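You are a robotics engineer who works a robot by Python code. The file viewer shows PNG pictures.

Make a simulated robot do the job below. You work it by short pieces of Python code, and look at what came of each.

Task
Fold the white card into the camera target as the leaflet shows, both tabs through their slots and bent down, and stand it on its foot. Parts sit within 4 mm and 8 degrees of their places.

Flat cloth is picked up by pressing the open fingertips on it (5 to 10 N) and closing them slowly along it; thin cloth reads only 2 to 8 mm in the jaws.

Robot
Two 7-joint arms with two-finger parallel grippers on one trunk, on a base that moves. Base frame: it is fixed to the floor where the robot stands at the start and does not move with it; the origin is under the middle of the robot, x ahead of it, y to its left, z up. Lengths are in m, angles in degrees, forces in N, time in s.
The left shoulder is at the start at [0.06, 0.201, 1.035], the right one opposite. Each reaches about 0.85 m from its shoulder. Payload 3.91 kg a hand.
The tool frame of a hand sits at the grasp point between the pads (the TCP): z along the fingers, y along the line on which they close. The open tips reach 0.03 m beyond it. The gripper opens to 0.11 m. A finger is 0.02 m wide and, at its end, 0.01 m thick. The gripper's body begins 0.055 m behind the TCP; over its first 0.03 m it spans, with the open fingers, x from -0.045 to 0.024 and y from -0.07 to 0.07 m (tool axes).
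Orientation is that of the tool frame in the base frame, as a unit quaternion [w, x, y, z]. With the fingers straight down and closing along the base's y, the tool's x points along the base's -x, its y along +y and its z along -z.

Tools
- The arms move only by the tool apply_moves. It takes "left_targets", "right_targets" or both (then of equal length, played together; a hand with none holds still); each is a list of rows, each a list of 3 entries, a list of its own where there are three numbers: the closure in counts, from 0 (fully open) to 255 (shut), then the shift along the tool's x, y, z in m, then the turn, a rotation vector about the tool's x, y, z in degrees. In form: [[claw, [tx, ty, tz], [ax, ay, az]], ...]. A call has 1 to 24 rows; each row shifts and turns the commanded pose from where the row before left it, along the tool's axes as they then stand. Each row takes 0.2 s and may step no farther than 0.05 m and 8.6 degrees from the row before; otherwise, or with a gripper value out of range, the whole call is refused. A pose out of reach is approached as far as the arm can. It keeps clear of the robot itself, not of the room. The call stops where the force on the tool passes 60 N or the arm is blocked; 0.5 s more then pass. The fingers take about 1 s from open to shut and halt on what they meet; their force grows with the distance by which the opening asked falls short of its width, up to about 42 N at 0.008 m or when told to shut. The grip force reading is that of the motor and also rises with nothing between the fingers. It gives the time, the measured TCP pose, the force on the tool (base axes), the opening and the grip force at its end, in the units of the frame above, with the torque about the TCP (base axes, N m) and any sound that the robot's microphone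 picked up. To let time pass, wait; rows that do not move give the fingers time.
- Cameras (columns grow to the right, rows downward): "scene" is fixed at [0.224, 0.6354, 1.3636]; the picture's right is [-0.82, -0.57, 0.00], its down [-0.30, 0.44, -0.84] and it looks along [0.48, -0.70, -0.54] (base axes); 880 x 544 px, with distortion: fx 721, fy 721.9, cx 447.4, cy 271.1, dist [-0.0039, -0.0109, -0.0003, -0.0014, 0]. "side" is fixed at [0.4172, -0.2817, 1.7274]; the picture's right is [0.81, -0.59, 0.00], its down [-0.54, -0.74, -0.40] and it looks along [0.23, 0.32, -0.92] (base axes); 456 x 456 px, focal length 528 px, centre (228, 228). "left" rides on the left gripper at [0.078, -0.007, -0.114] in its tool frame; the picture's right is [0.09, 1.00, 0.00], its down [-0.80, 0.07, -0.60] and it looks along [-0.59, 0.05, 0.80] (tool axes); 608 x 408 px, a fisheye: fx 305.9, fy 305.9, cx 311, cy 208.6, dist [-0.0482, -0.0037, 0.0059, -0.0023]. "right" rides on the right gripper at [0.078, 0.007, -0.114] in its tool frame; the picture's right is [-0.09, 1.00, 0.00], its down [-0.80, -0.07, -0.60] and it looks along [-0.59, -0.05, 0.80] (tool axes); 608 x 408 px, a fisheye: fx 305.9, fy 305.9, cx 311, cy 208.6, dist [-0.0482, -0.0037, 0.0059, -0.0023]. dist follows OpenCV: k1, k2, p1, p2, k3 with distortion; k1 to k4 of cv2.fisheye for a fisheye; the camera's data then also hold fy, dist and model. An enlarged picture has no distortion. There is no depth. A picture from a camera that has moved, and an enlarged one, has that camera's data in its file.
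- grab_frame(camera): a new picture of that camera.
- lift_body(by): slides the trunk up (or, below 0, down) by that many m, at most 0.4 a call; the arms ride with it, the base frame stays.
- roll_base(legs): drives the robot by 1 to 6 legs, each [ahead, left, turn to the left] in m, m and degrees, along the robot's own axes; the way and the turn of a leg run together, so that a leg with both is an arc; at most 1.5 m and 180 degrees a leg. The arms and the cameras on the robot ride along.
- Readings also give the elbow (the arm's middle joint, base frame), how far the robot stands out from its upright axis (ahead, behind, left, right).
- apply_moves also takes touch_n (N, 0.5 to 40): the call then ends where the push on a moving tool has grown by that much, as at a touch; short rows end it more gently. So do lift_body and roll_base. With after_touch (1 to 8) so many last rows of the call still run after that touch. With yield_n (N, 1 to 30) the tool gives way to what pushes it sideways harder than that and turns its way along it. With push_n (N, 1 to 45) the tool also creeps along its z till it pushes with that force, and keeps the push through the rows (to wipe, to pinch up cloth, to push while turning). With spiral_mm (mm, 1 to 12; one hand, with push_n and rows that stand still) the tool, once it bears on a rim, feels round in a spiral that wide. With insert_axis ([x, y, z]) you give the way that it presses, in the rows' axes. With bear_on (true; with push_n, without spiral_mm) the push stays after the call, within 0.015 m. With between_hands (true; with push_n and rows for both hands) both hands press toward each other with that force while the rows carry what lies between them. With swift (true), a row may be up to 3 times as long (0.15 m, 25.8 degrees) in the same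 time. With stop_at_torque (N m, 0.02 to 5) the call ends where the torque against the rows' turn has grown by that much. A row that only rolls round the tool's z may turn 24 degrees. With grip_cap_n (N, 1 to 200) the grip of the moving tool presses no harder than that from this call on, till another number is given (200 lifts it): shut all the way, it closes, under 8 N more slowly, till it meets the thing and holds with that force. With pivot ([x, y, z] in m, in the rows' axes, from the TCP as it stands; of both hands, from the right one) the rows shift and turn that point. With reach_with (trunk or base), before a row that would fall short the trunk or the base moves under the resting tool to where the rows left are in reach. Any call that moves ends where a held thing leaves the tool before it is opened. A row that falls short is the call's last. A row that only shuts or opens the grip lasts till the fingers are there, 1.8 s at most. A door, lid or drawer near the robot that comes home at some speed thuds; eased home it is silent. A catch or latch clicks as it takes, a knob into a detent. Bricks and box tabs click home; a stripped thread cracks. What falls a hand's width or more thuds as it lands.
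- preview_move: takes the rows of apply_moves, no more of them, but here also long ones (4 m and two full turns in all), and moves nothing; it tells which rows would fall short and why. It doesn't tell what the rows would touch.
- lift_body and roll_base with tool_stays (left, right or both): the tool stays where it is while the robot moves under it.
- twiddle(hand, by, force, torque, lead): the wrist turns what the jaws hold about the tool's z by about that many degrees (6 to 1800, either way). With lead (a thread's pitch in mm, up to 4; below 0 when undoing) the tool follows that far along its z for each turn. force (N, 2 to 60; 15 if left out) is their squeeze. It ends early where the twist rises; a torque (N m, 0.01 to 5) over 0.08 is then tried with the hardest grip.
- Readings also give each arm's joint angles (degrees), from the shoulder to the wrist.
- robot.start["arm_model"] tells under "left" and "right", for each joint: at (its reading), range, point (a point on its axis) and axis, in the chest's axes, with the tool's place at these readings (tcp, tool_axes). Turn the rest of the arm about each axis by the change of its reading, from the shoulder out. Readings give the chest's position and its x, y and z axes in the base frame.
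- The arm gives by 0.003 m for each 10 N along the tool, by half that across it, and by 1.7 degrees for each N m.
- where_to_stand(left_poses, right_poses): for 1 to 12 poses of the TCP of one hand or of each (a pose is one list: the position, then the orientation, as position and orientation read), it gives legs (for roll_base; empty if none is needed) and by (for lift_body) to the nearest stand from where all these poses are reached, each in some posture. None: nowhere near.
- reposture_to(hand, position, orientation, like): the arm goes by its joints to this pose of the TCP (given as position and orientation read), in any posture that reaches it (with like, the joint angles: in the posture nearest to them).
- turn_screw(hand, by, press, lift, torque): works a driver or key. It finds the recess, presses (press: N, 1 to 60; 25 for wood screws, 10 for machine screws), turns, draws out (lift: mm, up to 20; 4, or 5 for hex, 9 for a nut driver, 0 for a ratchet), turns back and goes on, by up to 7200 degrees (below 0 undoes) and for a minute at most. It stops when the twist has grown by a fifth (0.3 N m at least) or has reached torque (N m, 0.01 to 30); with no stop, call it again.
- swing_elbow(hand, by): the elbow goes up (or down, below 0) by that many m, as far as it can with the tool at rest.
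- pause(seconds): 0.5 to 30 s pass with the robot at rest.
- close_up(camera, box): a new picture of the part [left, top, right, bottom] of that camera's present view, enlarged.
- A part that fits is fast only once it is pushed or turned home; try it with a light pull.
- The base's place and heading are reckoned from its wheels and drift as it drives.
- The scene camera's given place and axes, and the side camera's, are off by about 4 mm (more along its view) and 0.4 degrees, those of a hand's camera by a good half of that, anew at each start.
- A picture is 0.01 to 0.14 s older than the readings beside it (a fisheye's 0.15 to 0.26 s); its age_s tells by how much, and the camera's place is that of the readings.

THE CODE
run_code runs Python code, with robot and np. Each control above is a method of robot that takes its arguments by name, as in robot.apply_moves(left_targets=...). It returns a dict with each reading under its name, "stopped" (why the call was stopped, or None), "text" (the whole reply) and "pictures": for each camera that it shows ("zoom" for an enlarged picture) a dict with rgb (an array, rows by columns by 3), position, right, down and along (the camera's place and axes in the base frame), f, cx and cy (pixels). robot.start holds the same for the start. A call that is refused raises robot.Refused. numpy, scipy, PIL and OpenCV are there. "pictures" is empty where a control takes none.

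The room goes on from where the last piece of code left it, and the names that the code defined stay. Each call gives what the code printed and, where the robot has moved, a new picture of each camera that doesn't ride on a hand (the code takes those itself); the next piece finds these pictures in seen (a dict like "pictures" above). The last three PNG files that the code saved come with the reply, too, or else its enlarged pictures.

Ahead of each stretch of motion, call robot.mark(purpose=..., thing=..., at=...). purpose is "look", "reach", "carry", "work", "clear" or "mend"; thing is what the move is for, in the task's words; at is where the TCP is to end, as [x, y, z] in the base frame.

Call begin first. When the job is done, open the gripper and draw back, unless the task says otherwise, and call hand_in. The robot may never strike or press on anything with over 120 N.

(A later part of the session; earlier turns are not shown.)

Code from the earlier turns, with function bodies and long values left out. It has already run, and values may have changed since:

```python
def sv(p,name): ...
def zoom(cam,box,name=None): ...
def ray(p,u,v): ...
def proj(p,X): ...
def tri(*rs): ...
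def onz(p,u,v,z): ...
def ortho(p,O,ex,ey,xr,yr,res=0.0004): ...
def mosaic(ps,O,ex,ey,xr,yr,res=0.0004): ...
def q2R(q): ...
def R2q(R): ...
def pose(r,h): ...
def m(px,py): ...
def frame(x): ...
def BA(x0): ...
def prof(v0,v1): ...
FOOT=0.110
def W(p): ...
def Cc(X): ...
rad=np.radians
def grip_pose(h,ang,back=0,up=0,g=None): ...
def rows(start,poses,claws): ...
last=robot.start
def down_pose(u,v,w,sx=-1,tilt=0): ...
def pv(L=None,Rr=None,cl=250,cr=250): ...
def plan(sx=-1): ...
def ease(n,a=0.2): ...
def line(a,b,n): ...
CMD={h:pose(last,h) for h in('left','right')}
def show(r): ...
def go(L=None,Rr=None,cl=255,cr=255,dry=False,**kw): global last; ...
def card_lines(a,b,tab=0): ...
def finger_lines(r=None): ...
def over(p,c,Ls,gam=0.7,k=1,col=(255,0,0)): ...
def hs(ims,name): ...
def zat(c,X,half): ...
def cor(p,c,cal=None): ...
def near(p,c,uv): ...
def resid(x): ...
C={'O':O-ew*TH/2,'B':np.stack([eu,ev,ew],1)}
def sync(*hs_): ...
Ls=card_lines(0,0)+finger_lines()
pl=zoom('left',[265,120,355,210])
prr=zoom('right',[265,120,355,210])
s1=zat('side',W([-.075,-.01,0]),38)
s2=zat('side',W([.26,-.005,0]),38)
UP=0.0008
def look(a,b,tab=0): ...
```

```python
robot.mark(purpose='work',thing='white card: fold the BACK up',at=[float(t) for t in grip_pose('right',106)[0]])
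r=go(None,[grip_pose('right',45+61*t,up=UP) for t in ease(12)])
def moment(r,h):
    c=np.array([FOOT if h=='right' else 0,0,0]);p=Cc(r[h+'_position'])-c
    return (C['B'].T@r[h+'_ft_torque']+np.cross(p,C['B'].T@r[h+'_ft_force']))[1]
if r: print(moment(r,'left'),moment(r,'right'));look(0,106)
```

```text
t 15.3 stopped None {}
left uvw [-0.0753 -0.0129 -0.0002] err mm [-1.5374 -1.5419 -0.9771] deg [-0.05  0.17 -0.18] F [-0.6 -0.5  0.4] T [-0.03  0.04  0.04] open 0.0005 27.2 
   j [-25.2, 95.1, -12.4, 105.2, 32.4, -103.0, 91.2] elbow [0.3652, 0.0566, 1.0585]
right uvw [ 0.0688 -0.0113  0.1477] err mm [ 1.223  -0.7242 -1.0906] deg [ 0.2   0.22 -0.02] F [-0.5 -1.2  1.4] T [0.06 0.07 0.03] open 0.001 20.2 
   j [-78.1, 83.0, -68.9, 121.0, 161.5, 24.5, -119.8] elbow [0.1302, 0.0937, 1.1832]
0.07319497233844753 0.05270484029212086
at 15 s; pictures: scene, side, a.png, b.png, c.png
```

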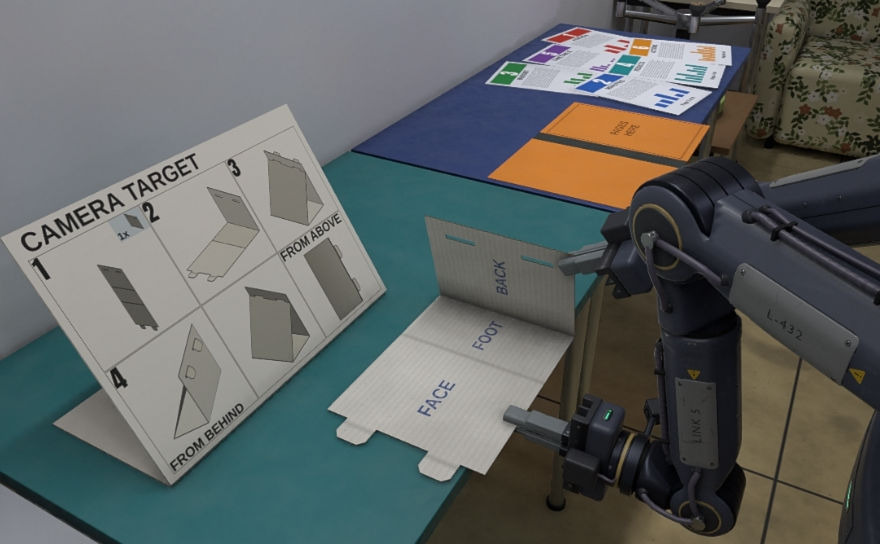

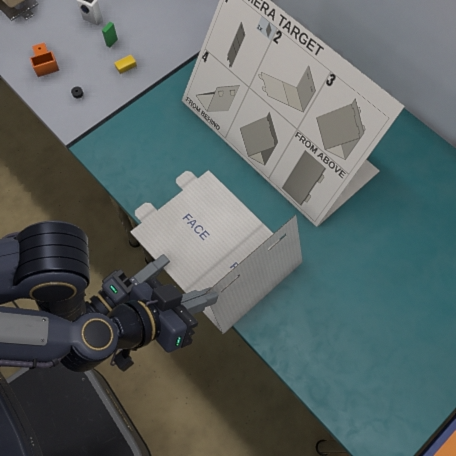

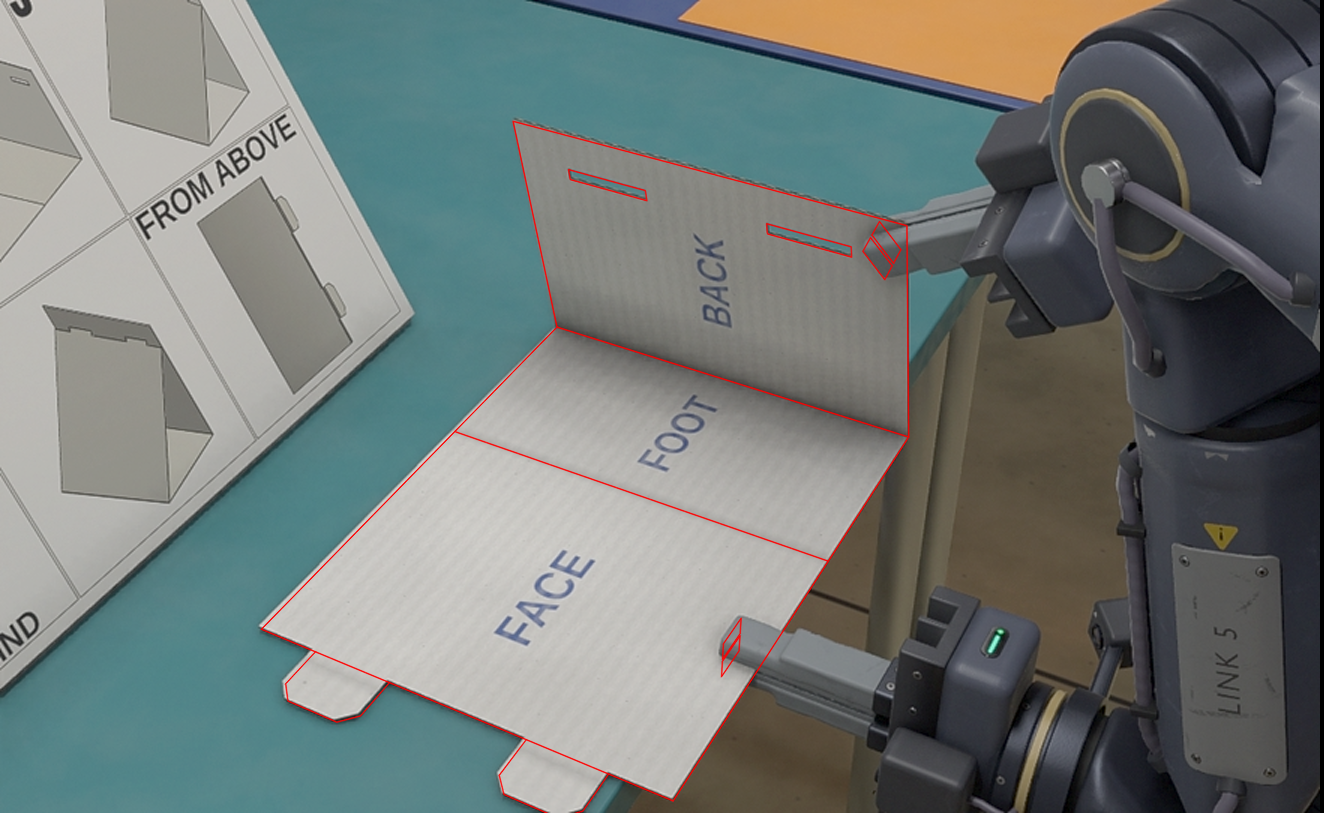

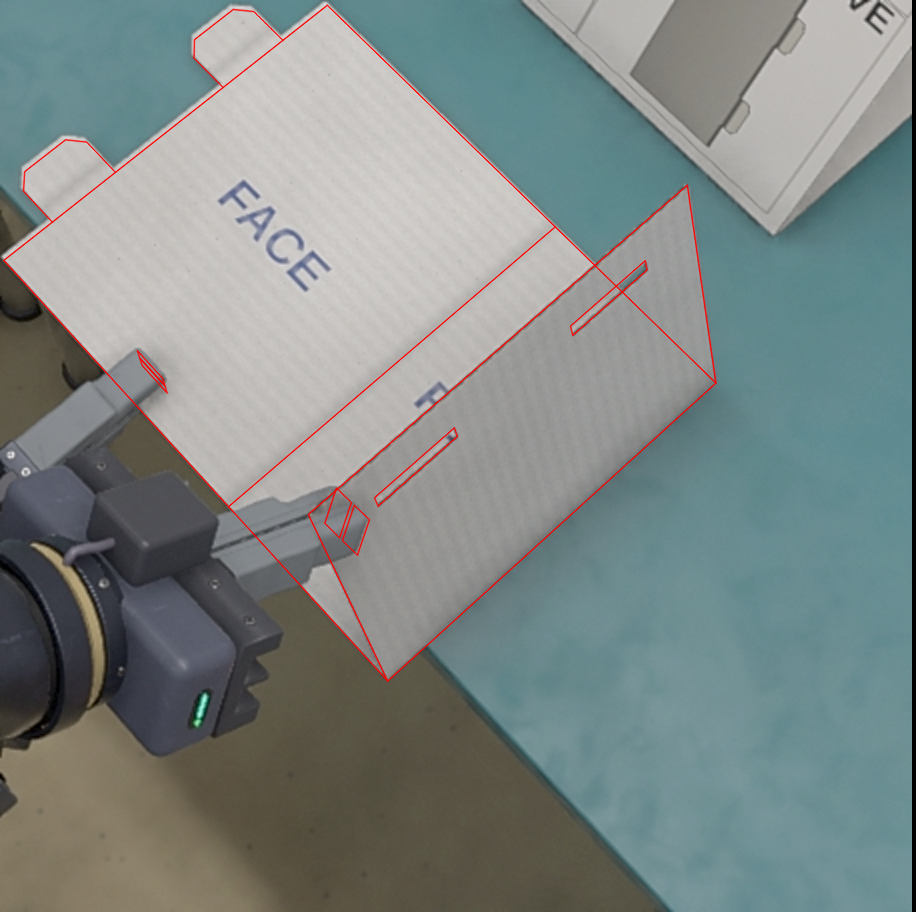

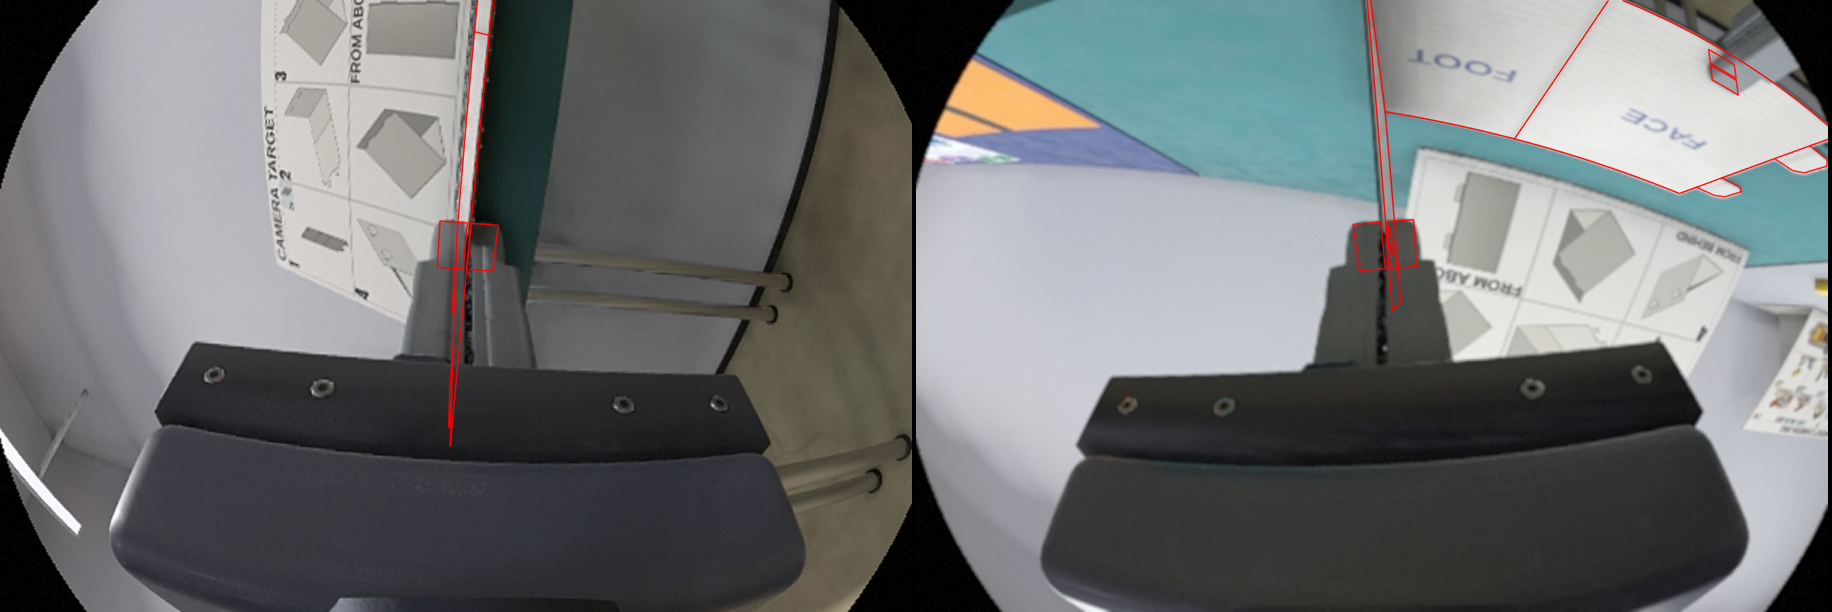

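```python
ea=ease(24);eb=np.concatenate([ease(16),np.ones(8)])
robot.mark(purpose='work',thing='white card: fold the FACE over, tabs to their slots',at=[float(t) for t in grip_pose('left',142)[0]])
r=go([grip_pose('left',142*t,up=UP) for t in ea],[grip_pose('right',106-39.5*t,up=UP) for t in eb])
def look2(a,b,tab=0):
    global zA,zB,zC,zD,zE
    Ls=card_lines(a,b,tab)
    X=lambda v:W([FOOT+.131*np.cos(rad(b)),v,.131*np.sin(rad(b))])
    zA=zat('scene',X(.16),28);zB=zat('scene',X(.05),28)
    hs([over(zA,'scene',[],gam=1),over(zB,'scene',[],gam=1)],'a.png')
    zC=zat('side',X(.16),28);zD=zat('side',X(.05),28)
    hs([over(zC,'side',[],k=1.8,gam=1),over(zD,'side',[],k=1.8,gam=1)],'b.png')
    zE=zoom('scene',[330,170,630,400])
    hs([over(zE,'scene',Ls),over(zoom('right',[260,60,400,200]),'right',Ls)],'c.png')
if r: print(moment(r,'left'),moment(r,'right'));look2(142,66.5)
```

```text
t 20.4 stopped None {}
left uvw [ 0.0591 -0.0133  0.0455] err mm [ 0.9764 -1.8698 -0.6997] deg [-0.01  0.01  0.04] F [ 1.4 -1.  -0.2] T [-0.04 -0.1  -0.05] open 0.0005 27.6 
   j [-42.0, 91.5, -6.1, 94.6, 48.0, -91.8, -63.4] elbow [0.3106, -0.0161, 1.1056]
right uvw [ 0.1723 -0.0115  0.1404] err mm [ 0.9465 -0.9622 -1.5845] deg [0.02 0.31 0.04] F [-0.9 -0.5 -0.1] T [0.06 0.19 0.02] open 0.001 20.3 
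   j [-43.1, 64.5, -66.4, 124.1, 140.9, 64.8, -108.5] elbow [0.2844, -0.0543, 1.2442]
-0.02039602836380515 0.08015547305869213
at 20 s; pictures: scene, side, a.png, b.png, c.png
```

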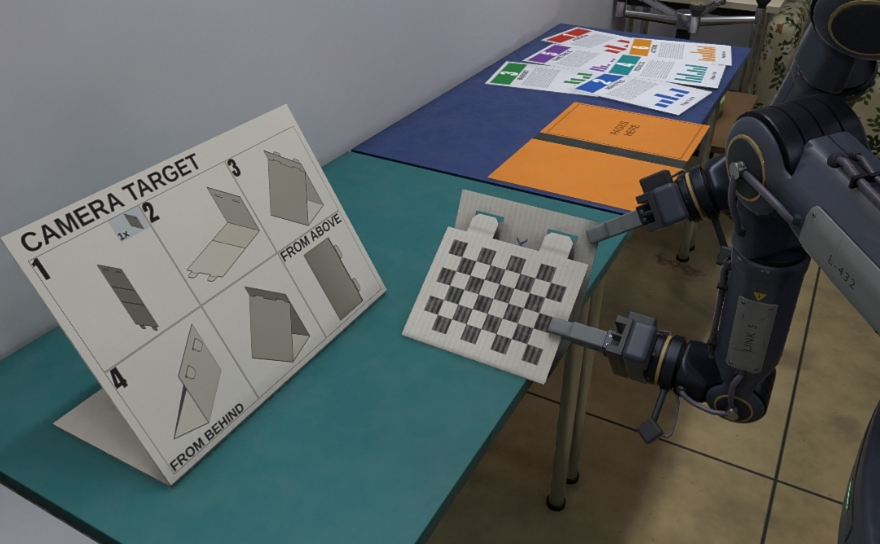

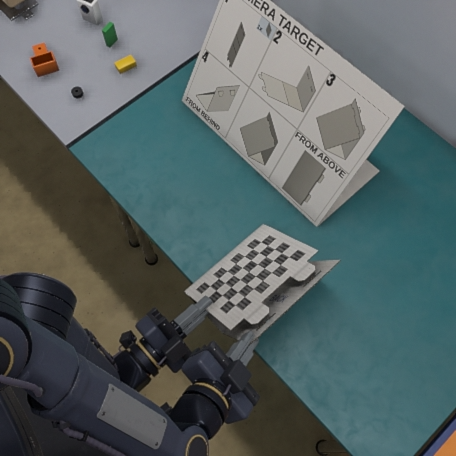

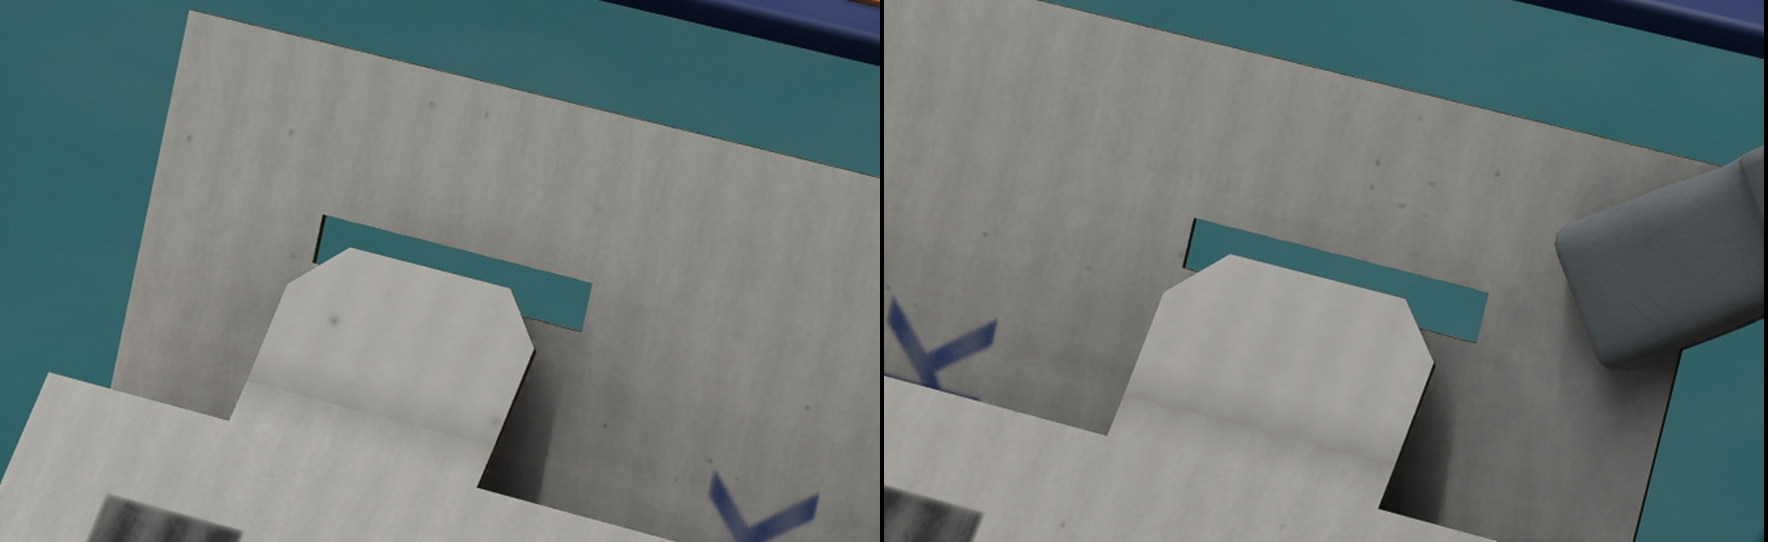

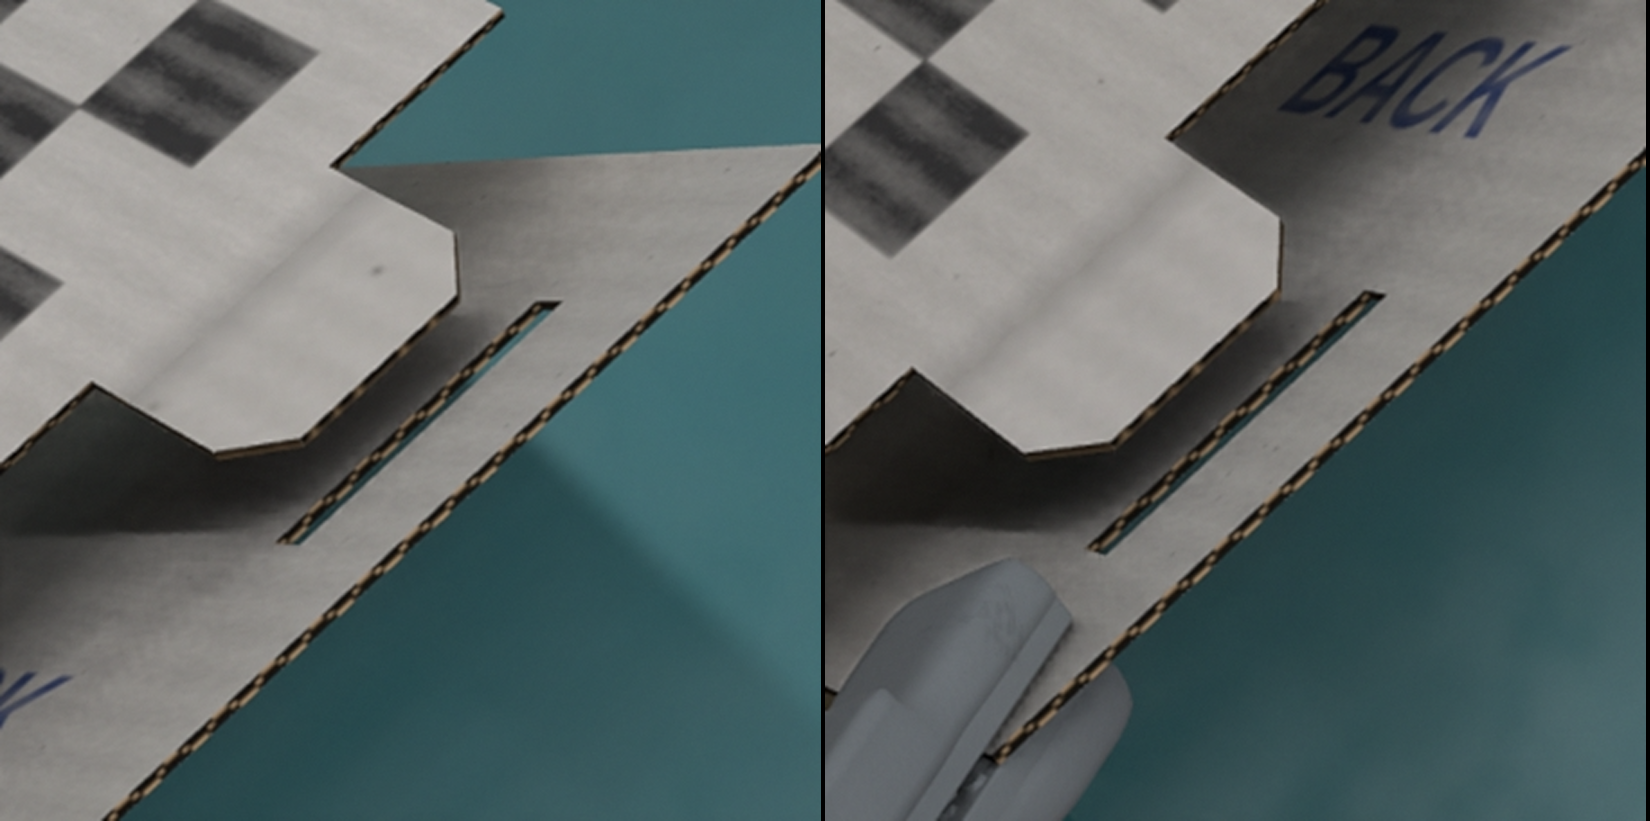

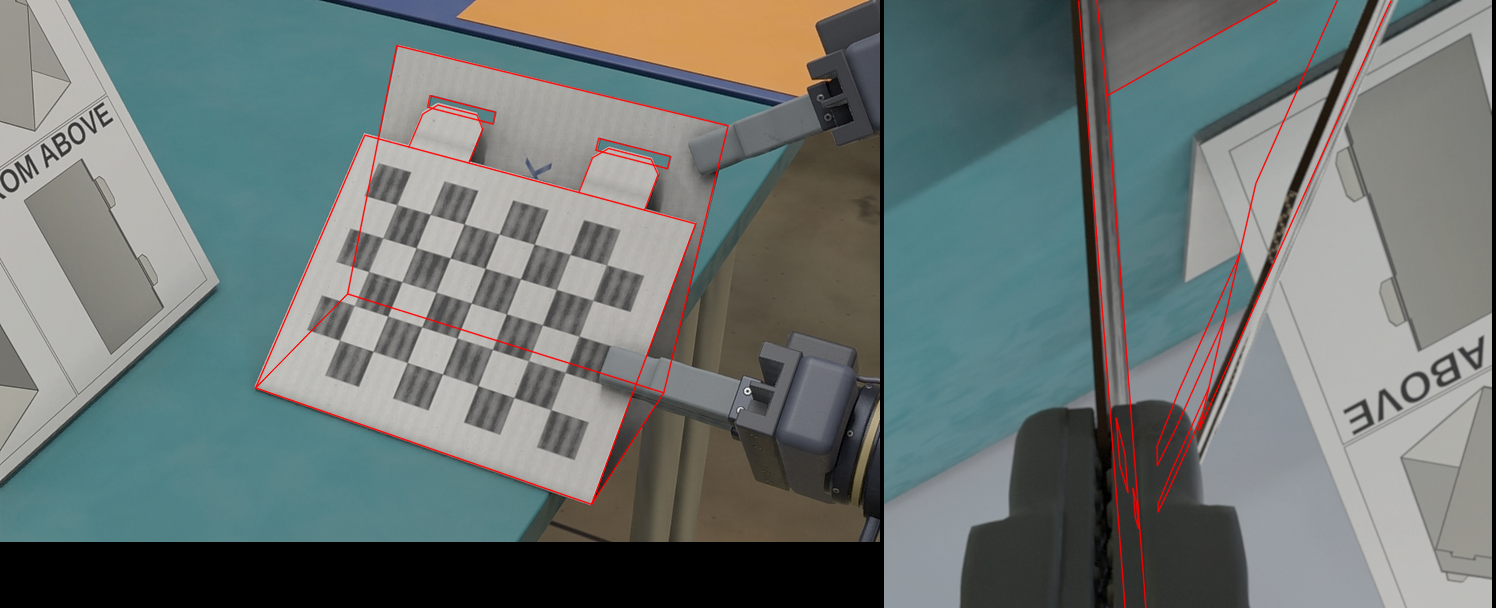

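```python
def t2(pa,ua,pb,ub,ka=1,kb=1.8):
    X,e=tri(ray(cor(pa,'scene'),(ua[0]+.5)/ka-.5,(ua[1]+.5)/ka-.5),ray(cor(pb,'side'),(ub[0]+.5)/kb-.5,(ub[1]+.5)/kb-.5));return Cc(X)*1000,e[0]*1000
pts={'tipF far':(zA,(350.5,248),zC,(457,294)),'tipF near':(zA,(511,289),zC,(302,439)),'slotF up far':(zA,(323,214.5),zC,(561,301.5)),'slotF up near':(zA,(592,283),zC,(298,544.5)),'slotF lo near':(zA,(581.5,331),zC,(277,543)),'shF far':(zA,(229,420),zC,(331,165)),'shF near':(zA,(478,487.5),zC,(92,382)),
'tipN far':(zB,(347,254.5),zD,(452,290)),'tipN near':(zB,(522,299.5),zD,(289,442)),'slotN up far':(zB,(310,218),zD,(561,295)),'slotN up near':(zB,(604,293),zD,(280,555)),'slotN lo near':(zB,(593,343),zD,(263,549)),'shN far':(zB,(223,435),zD,(343,137)),'shN near':(zB,(495,509),zD,(87,369))}
for k,v in pts.items():
    X,e=t2(*v);print(k,np.round(X,1),round(e,1),'face r,ang',round(np.hypot(X[0],X[2]),1),round(180-np.degrees(np.arctan2(X[2],X[0])),2),'back r,ang',round(np.hypot(X[0]-110,X[2]),1),round(np.degrees(np.arctan2(X[2],X[0]-110)),2))
def a_of(b,s=0.131): return 180-np.degrees(np.arctan2(s*np.sin(rad(b)),FOOT+s*np.cos(rad(b))))
bs=[68,70,72,75,78,81,84,87,89,90,90.5,91,92]
print([round(a_of(b),1) for b in bs])
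pv([grip_pose('left',a_of(b)+.6,up=UP) for b in bs],[grip_pose('right',b,up=UP) for b in bs],255,255)
```

```text
tipF far [155.3 172.5 124.6] 0.0 face r,ang 199.1 141.24 back r,ang 132.6 70.04
tipF near [155.4 146.5 124.5] 0.1 face r,ang 199.2 141.3 back r,ang 132.6 69.96
slotF up far [163.9 181.2 123.9] 0.1 face r,ang 205.5 142.93 back r,ang 135.1 66.47
slotF up near [163.9 137.3 123.8] 0.0 face r,ang 205.4 142.93 back r,ang 135.0 66.48
slotF lo near [161.3 137.6 117.1] 0.1 face r,ang 199.3 144.02 back r,ang 127.8 66.34
shF far [131.2 179.8 105.7] 0.1 face r,ang 168.4 141.14 back r,ang 107.8 78.68
shF near [131.1 139.4 105.6] 0.1 face r,ang 168.3 141.15 back r,ang 107.7 78.7
tipN far [155.3  62.1 124.5] 0.1 face r,ang 199.0 141.27 back r,ang 132.5 70.02
tipN near [155.4  36.4 124.4] 0.3 face r,ang 199.1 141.34 back r,ang 132.4 69.93
slotN up far [163.8  71.  123.7] 0.0 face r,ang 205.3 142.95 back r,ang 134.9 66.48
slotN up near [163.8  27.2 123.6] 0.1 face r,ang 205.2 142.96 back r,ang 134.8 66.48
slotN lo near [161.2  27.3 116.9] 0.3 face r,ang 199.1 144.05 back r,ang 127.6 66.34
shN far [131.1  69.6 105.5] 0.2 face r,ang 168.3 141.17 back r,ang 107.6 78.67
shN near [131.   29.1 105.4] 0.1 face r,ang 168.2 141.18 back r,ang 107.5 78.73
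[np.float64(142.6), np.float64(141.5), np.float64(140.4), np.float64(138.7), np.float64(137.0), np.float64(135.2), np.float64(133.5), np.float64(131.8), np.float64(130.6), np.float64(130.0), np.float64(129.7), np.float64(129.4), np.float64(128.8)]
every row is in reach
at 20 s; pictures: scene, side
```

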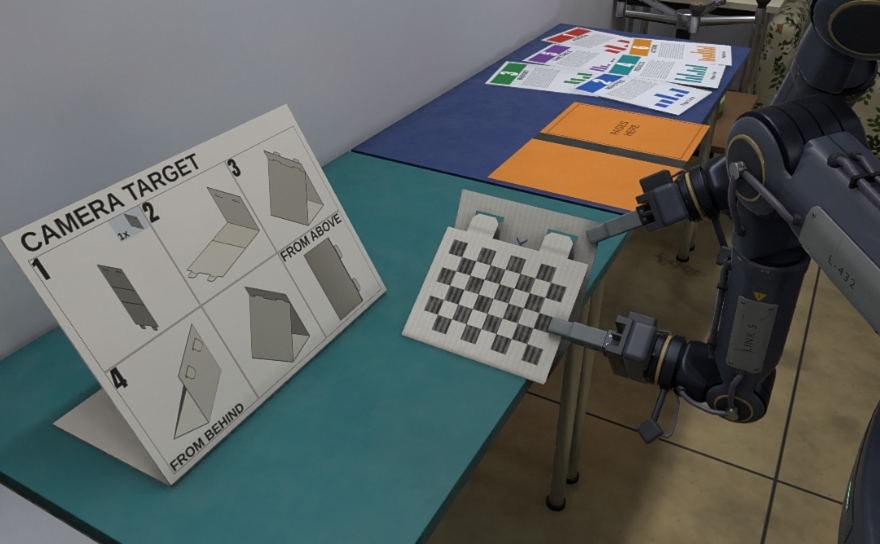

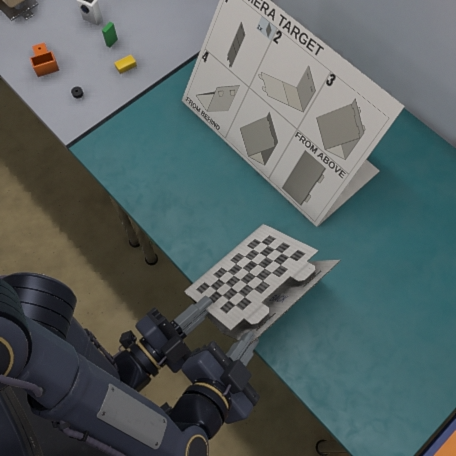

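```python
def acmd(b,bias=0.3): return min(142.6,a_of(b-0.4,0.1313)+0.5+bias)
bs=[67.5,68.7,70,71.2,72.5,74,75.5,77]
As=[142.3]+[acmd(b) for b in bs[1:]];print(As)
robot.mark(purpose='work',thing='white card: both tabs through their slots',at=[float(t) for t in grip_pose('right',90)[0]])
r=go([grip_pose('left',a,up=UP) for a in As],[grip_pose('right',b,up=UP) for b in bs])
if r: print(moment(r,'left'),moment(r,'right'));look2(As[-1]-.5,76.6)
```

```text
[142.3, 142.6, np.float64(142.48927315477061), np.float64(141.81045081638416), np.float64(141.07374039103712), np.float64(140.22191336764126), np.float64(139.36809682679652), np.float64(138.51219594059162)]
t 22.4 stopped None {}
left uvw [ 0.0557 -0.0119  0.05  ] err mm [ 0.4739 -0.5025  0.3476] deg [ 0.16  0.18 -0.2 ] F [ 0.2 -0.8  0. ] T [-0.07 -0.12  0.05] open 0.0005 27.9 
   j [-38.7, 90.5, -3.0, 95.6, 44.6, -94.5, -62.3] elbow [0.3231, 0.0019, 1.1023]
right uvw [ 0.1464 -0.0128  0.1486] err mm [ 1.7277 -2.2007 -2.209 ] deg [ 0.14  0.3  -0.05] F [-1.2 -0.1  0.6] T [ 0.05  0.15 -0.03] open 0.001 20.9 
   j [-54.4, 67.6, -69.2, 125.7, 146.5, 55.0, -111.5] elbow [0.2445, -0.0081, 1.241]
-0.1122088695069467 -0.05637003329475418
at 22 s; pictures: scene, side, a.png, b.png, c.png
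```

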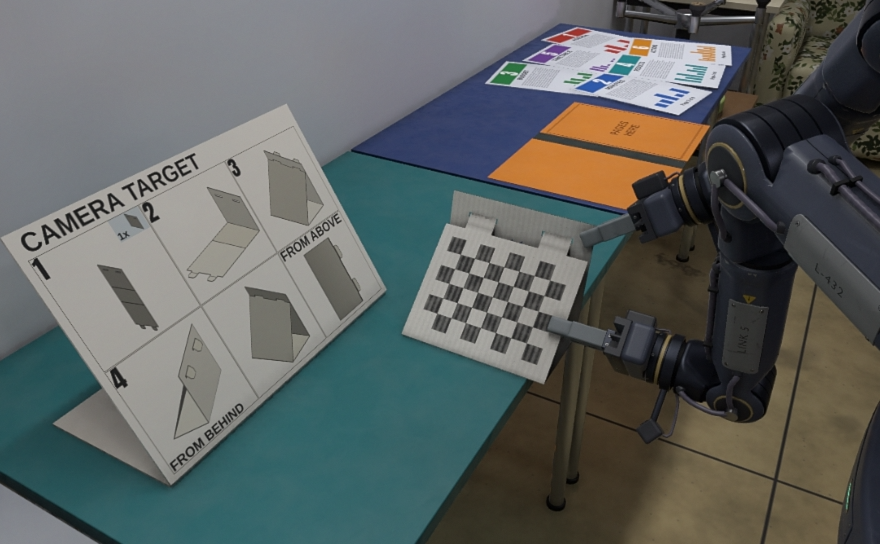

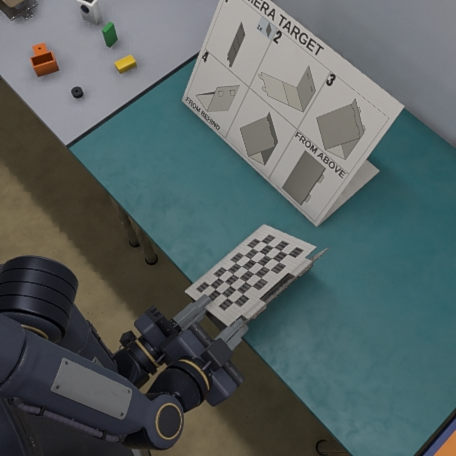

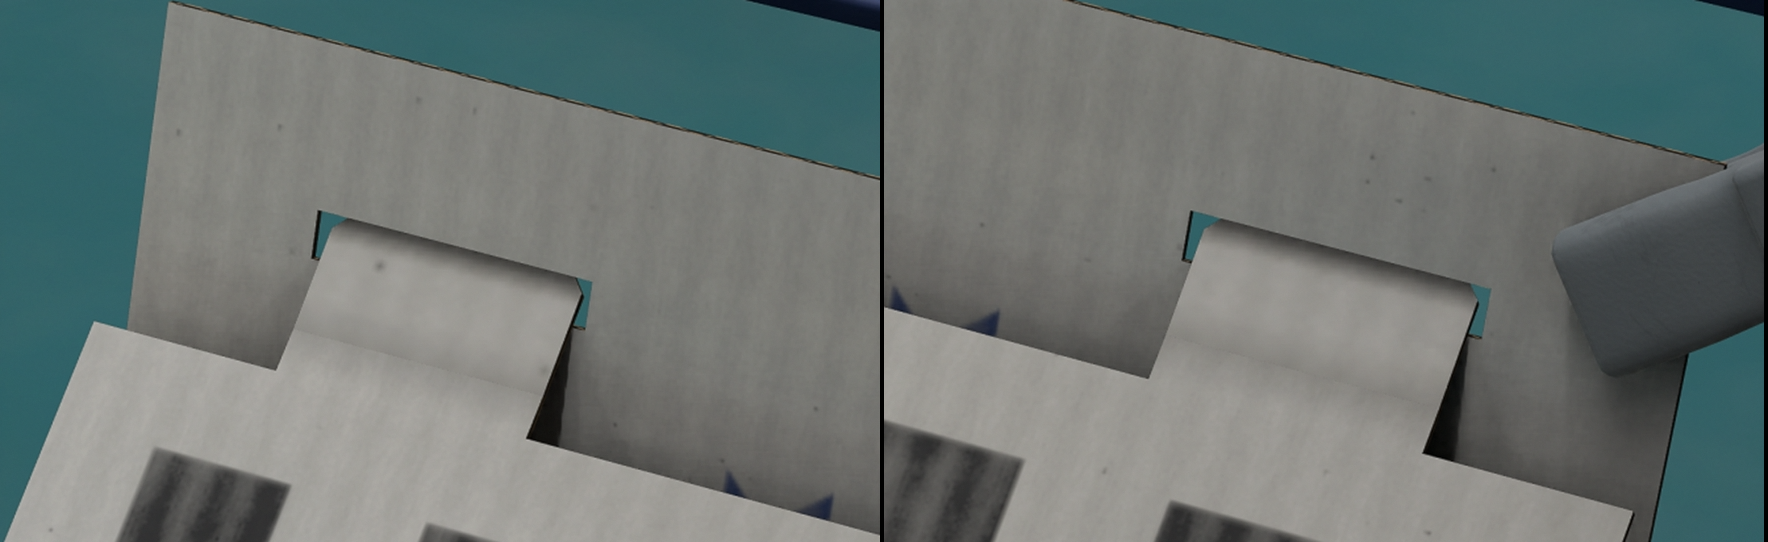

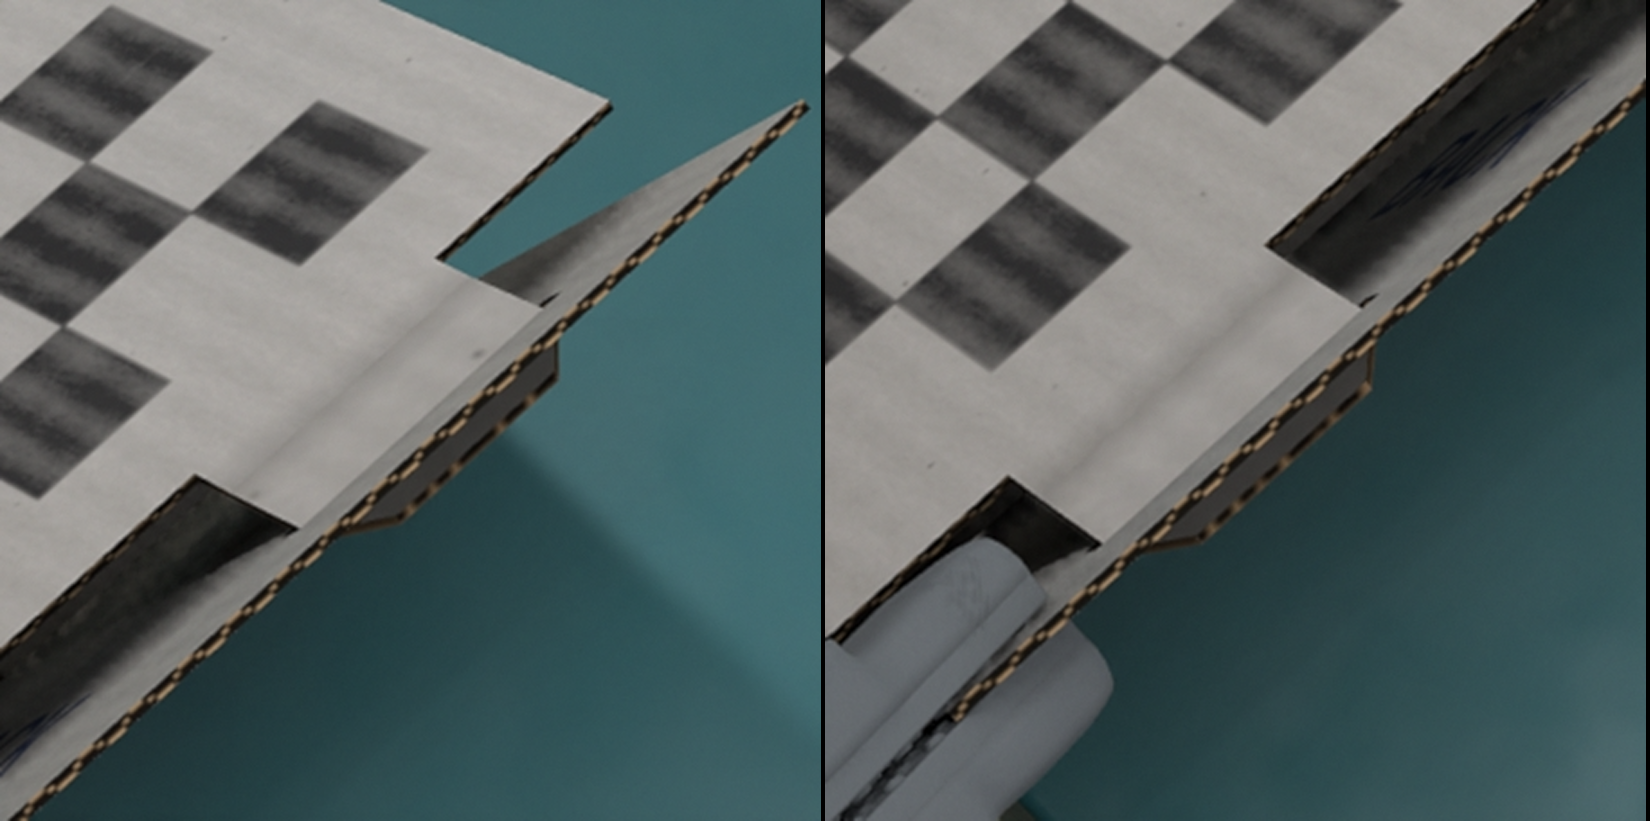

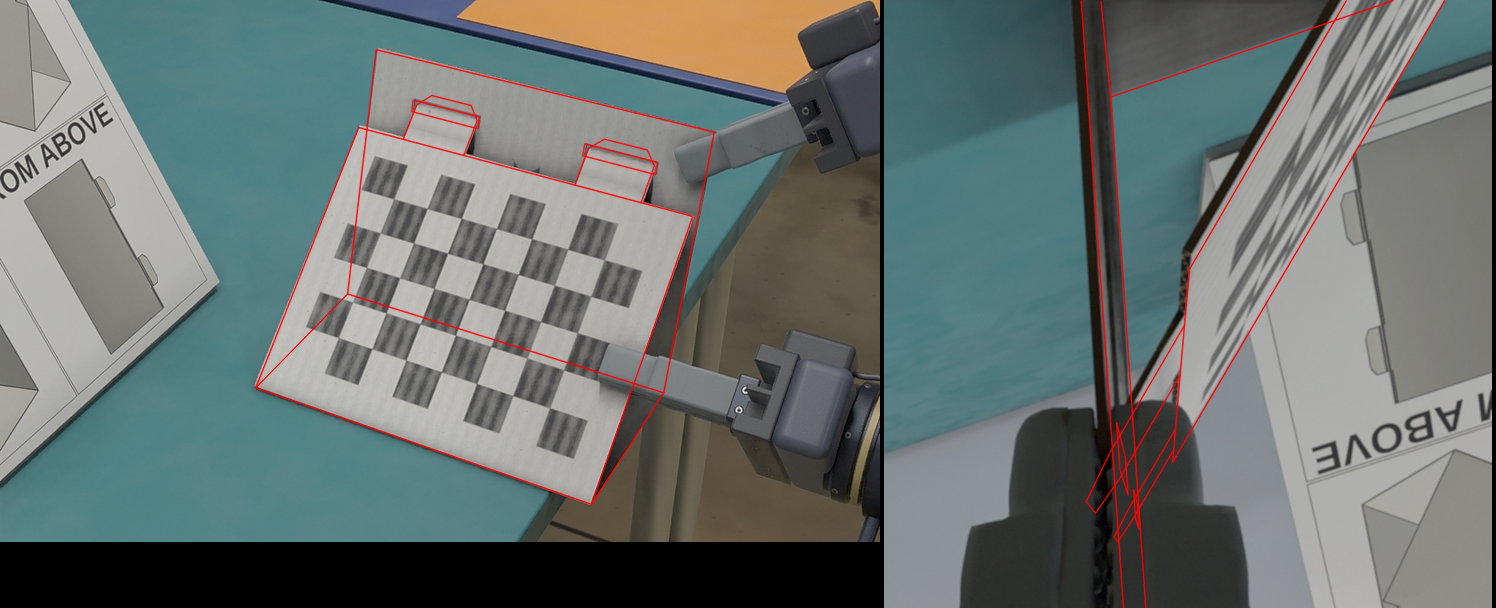

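```python
bs=[77+13.4*t for t in ease(8)]
As=[acmd(b,0.3-0.15*(b-77)/13.4) for b in bs];print(As)
r=go([grip_pose('left',a,up=UP) for a in As],[grip_pose('right',b,up=UP) for b in bs])
if r: print(moment(r,'left'),moment(r,'right'));look2(130.2,90);print(r['text'])
```

```text
[np.float64(137.99048746056903), np.float64(136.85970497824027), np.float64(135.72494641612295), np.float64(134.58595724876173), np.float64(133.4424631980333), np.float64(132.2941681994575), np.float64(131.14075211680802), np.float64(130.6054700089672)]
t 24.5 stopped None {}
left uvw [ 0.0473 -0.0114  0.0557] err mm [-0.6722 -0.0051 -1.0904] deg [ 0.11 -0.09  0.09] F [ 0.7  0.  -1.6] T [-0.06 -0.15  0.02] open 0.0005 27.5 
   j [-34.0, 88.9, 1.0, 97.8, 40.2, -97.9, -57.1] elbow [0.3411, 0.0267, 1.1068]
right uvw [ 0.1109 -0.0118  0.1539] err mm [ 1.9435 -1.2122 -0.8517] deg [0.07 0.12 0.08] F [-0.4 -0.1  1.1] T [0.01 0.26 0.01] open 0.001 20.6 
   j [-67.3, 74.5, -71.0, 125.1, 152.7, 41.8, -113.7] elbow [0.1853, 0.0471, 1.2211]
-0.039694183420318135 0.19683651706543245
t: 24.5
left_position: [0.5138, -0.0436, 0.8069]
left_orientation: [0.649, 0.208, 0.676, 0.281]
left_ft_force: [0.1, -0.7, -1.6]
left_ft_torque: [-0.16, 0.04, 0.02]
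left_opening: 0.0005
left_grip_force: 27.5
left_joint angles: [-34.0, 88.9, 1.0, 97.8, 40.2, -97.9, -57.1]
left_elbow: [0.3411, 0.0267, 1.1068]
right_position: [0.5202, -0.1068, 0.9051]
right_orientation: [0.464, -0.049, 0.884, 0.023]
right_ft_force: [-0.1, 0.4, 1.1]
right_ft_torque: [0.26, 0.02, 0.01]
right_opening: 0.001
right_grip_force: 20.6
right_joint angles: [-67.3, 74.5, -71.0, 125.1, 152.7, 41.8, -113.7]
right_elbow: [0.1853, 0.0471, 1.2211]
left joints allow a turn about the tool's z of: [0.0, -290.0]
right joints allow a turn about the tool's z of: [310.0, -10.0]
trunk travel left (down, up): [-0.479, 0.111]
robot x, y, heading: [0.0015, 0.0019, 0.1]
stands out: [0.551, 0.287, 0.297, 0.295]
chest position: [0.0016, 0.0004, 1.0332]
chest axes: [[1.0, 0.0, -0.0019], [0.0, 1.0, 0.0001], [0.0019, -0.0001, 1.0]]
heard: click, click
at 24 s; pictures: scene, side, a.png, b.png, c.png
```

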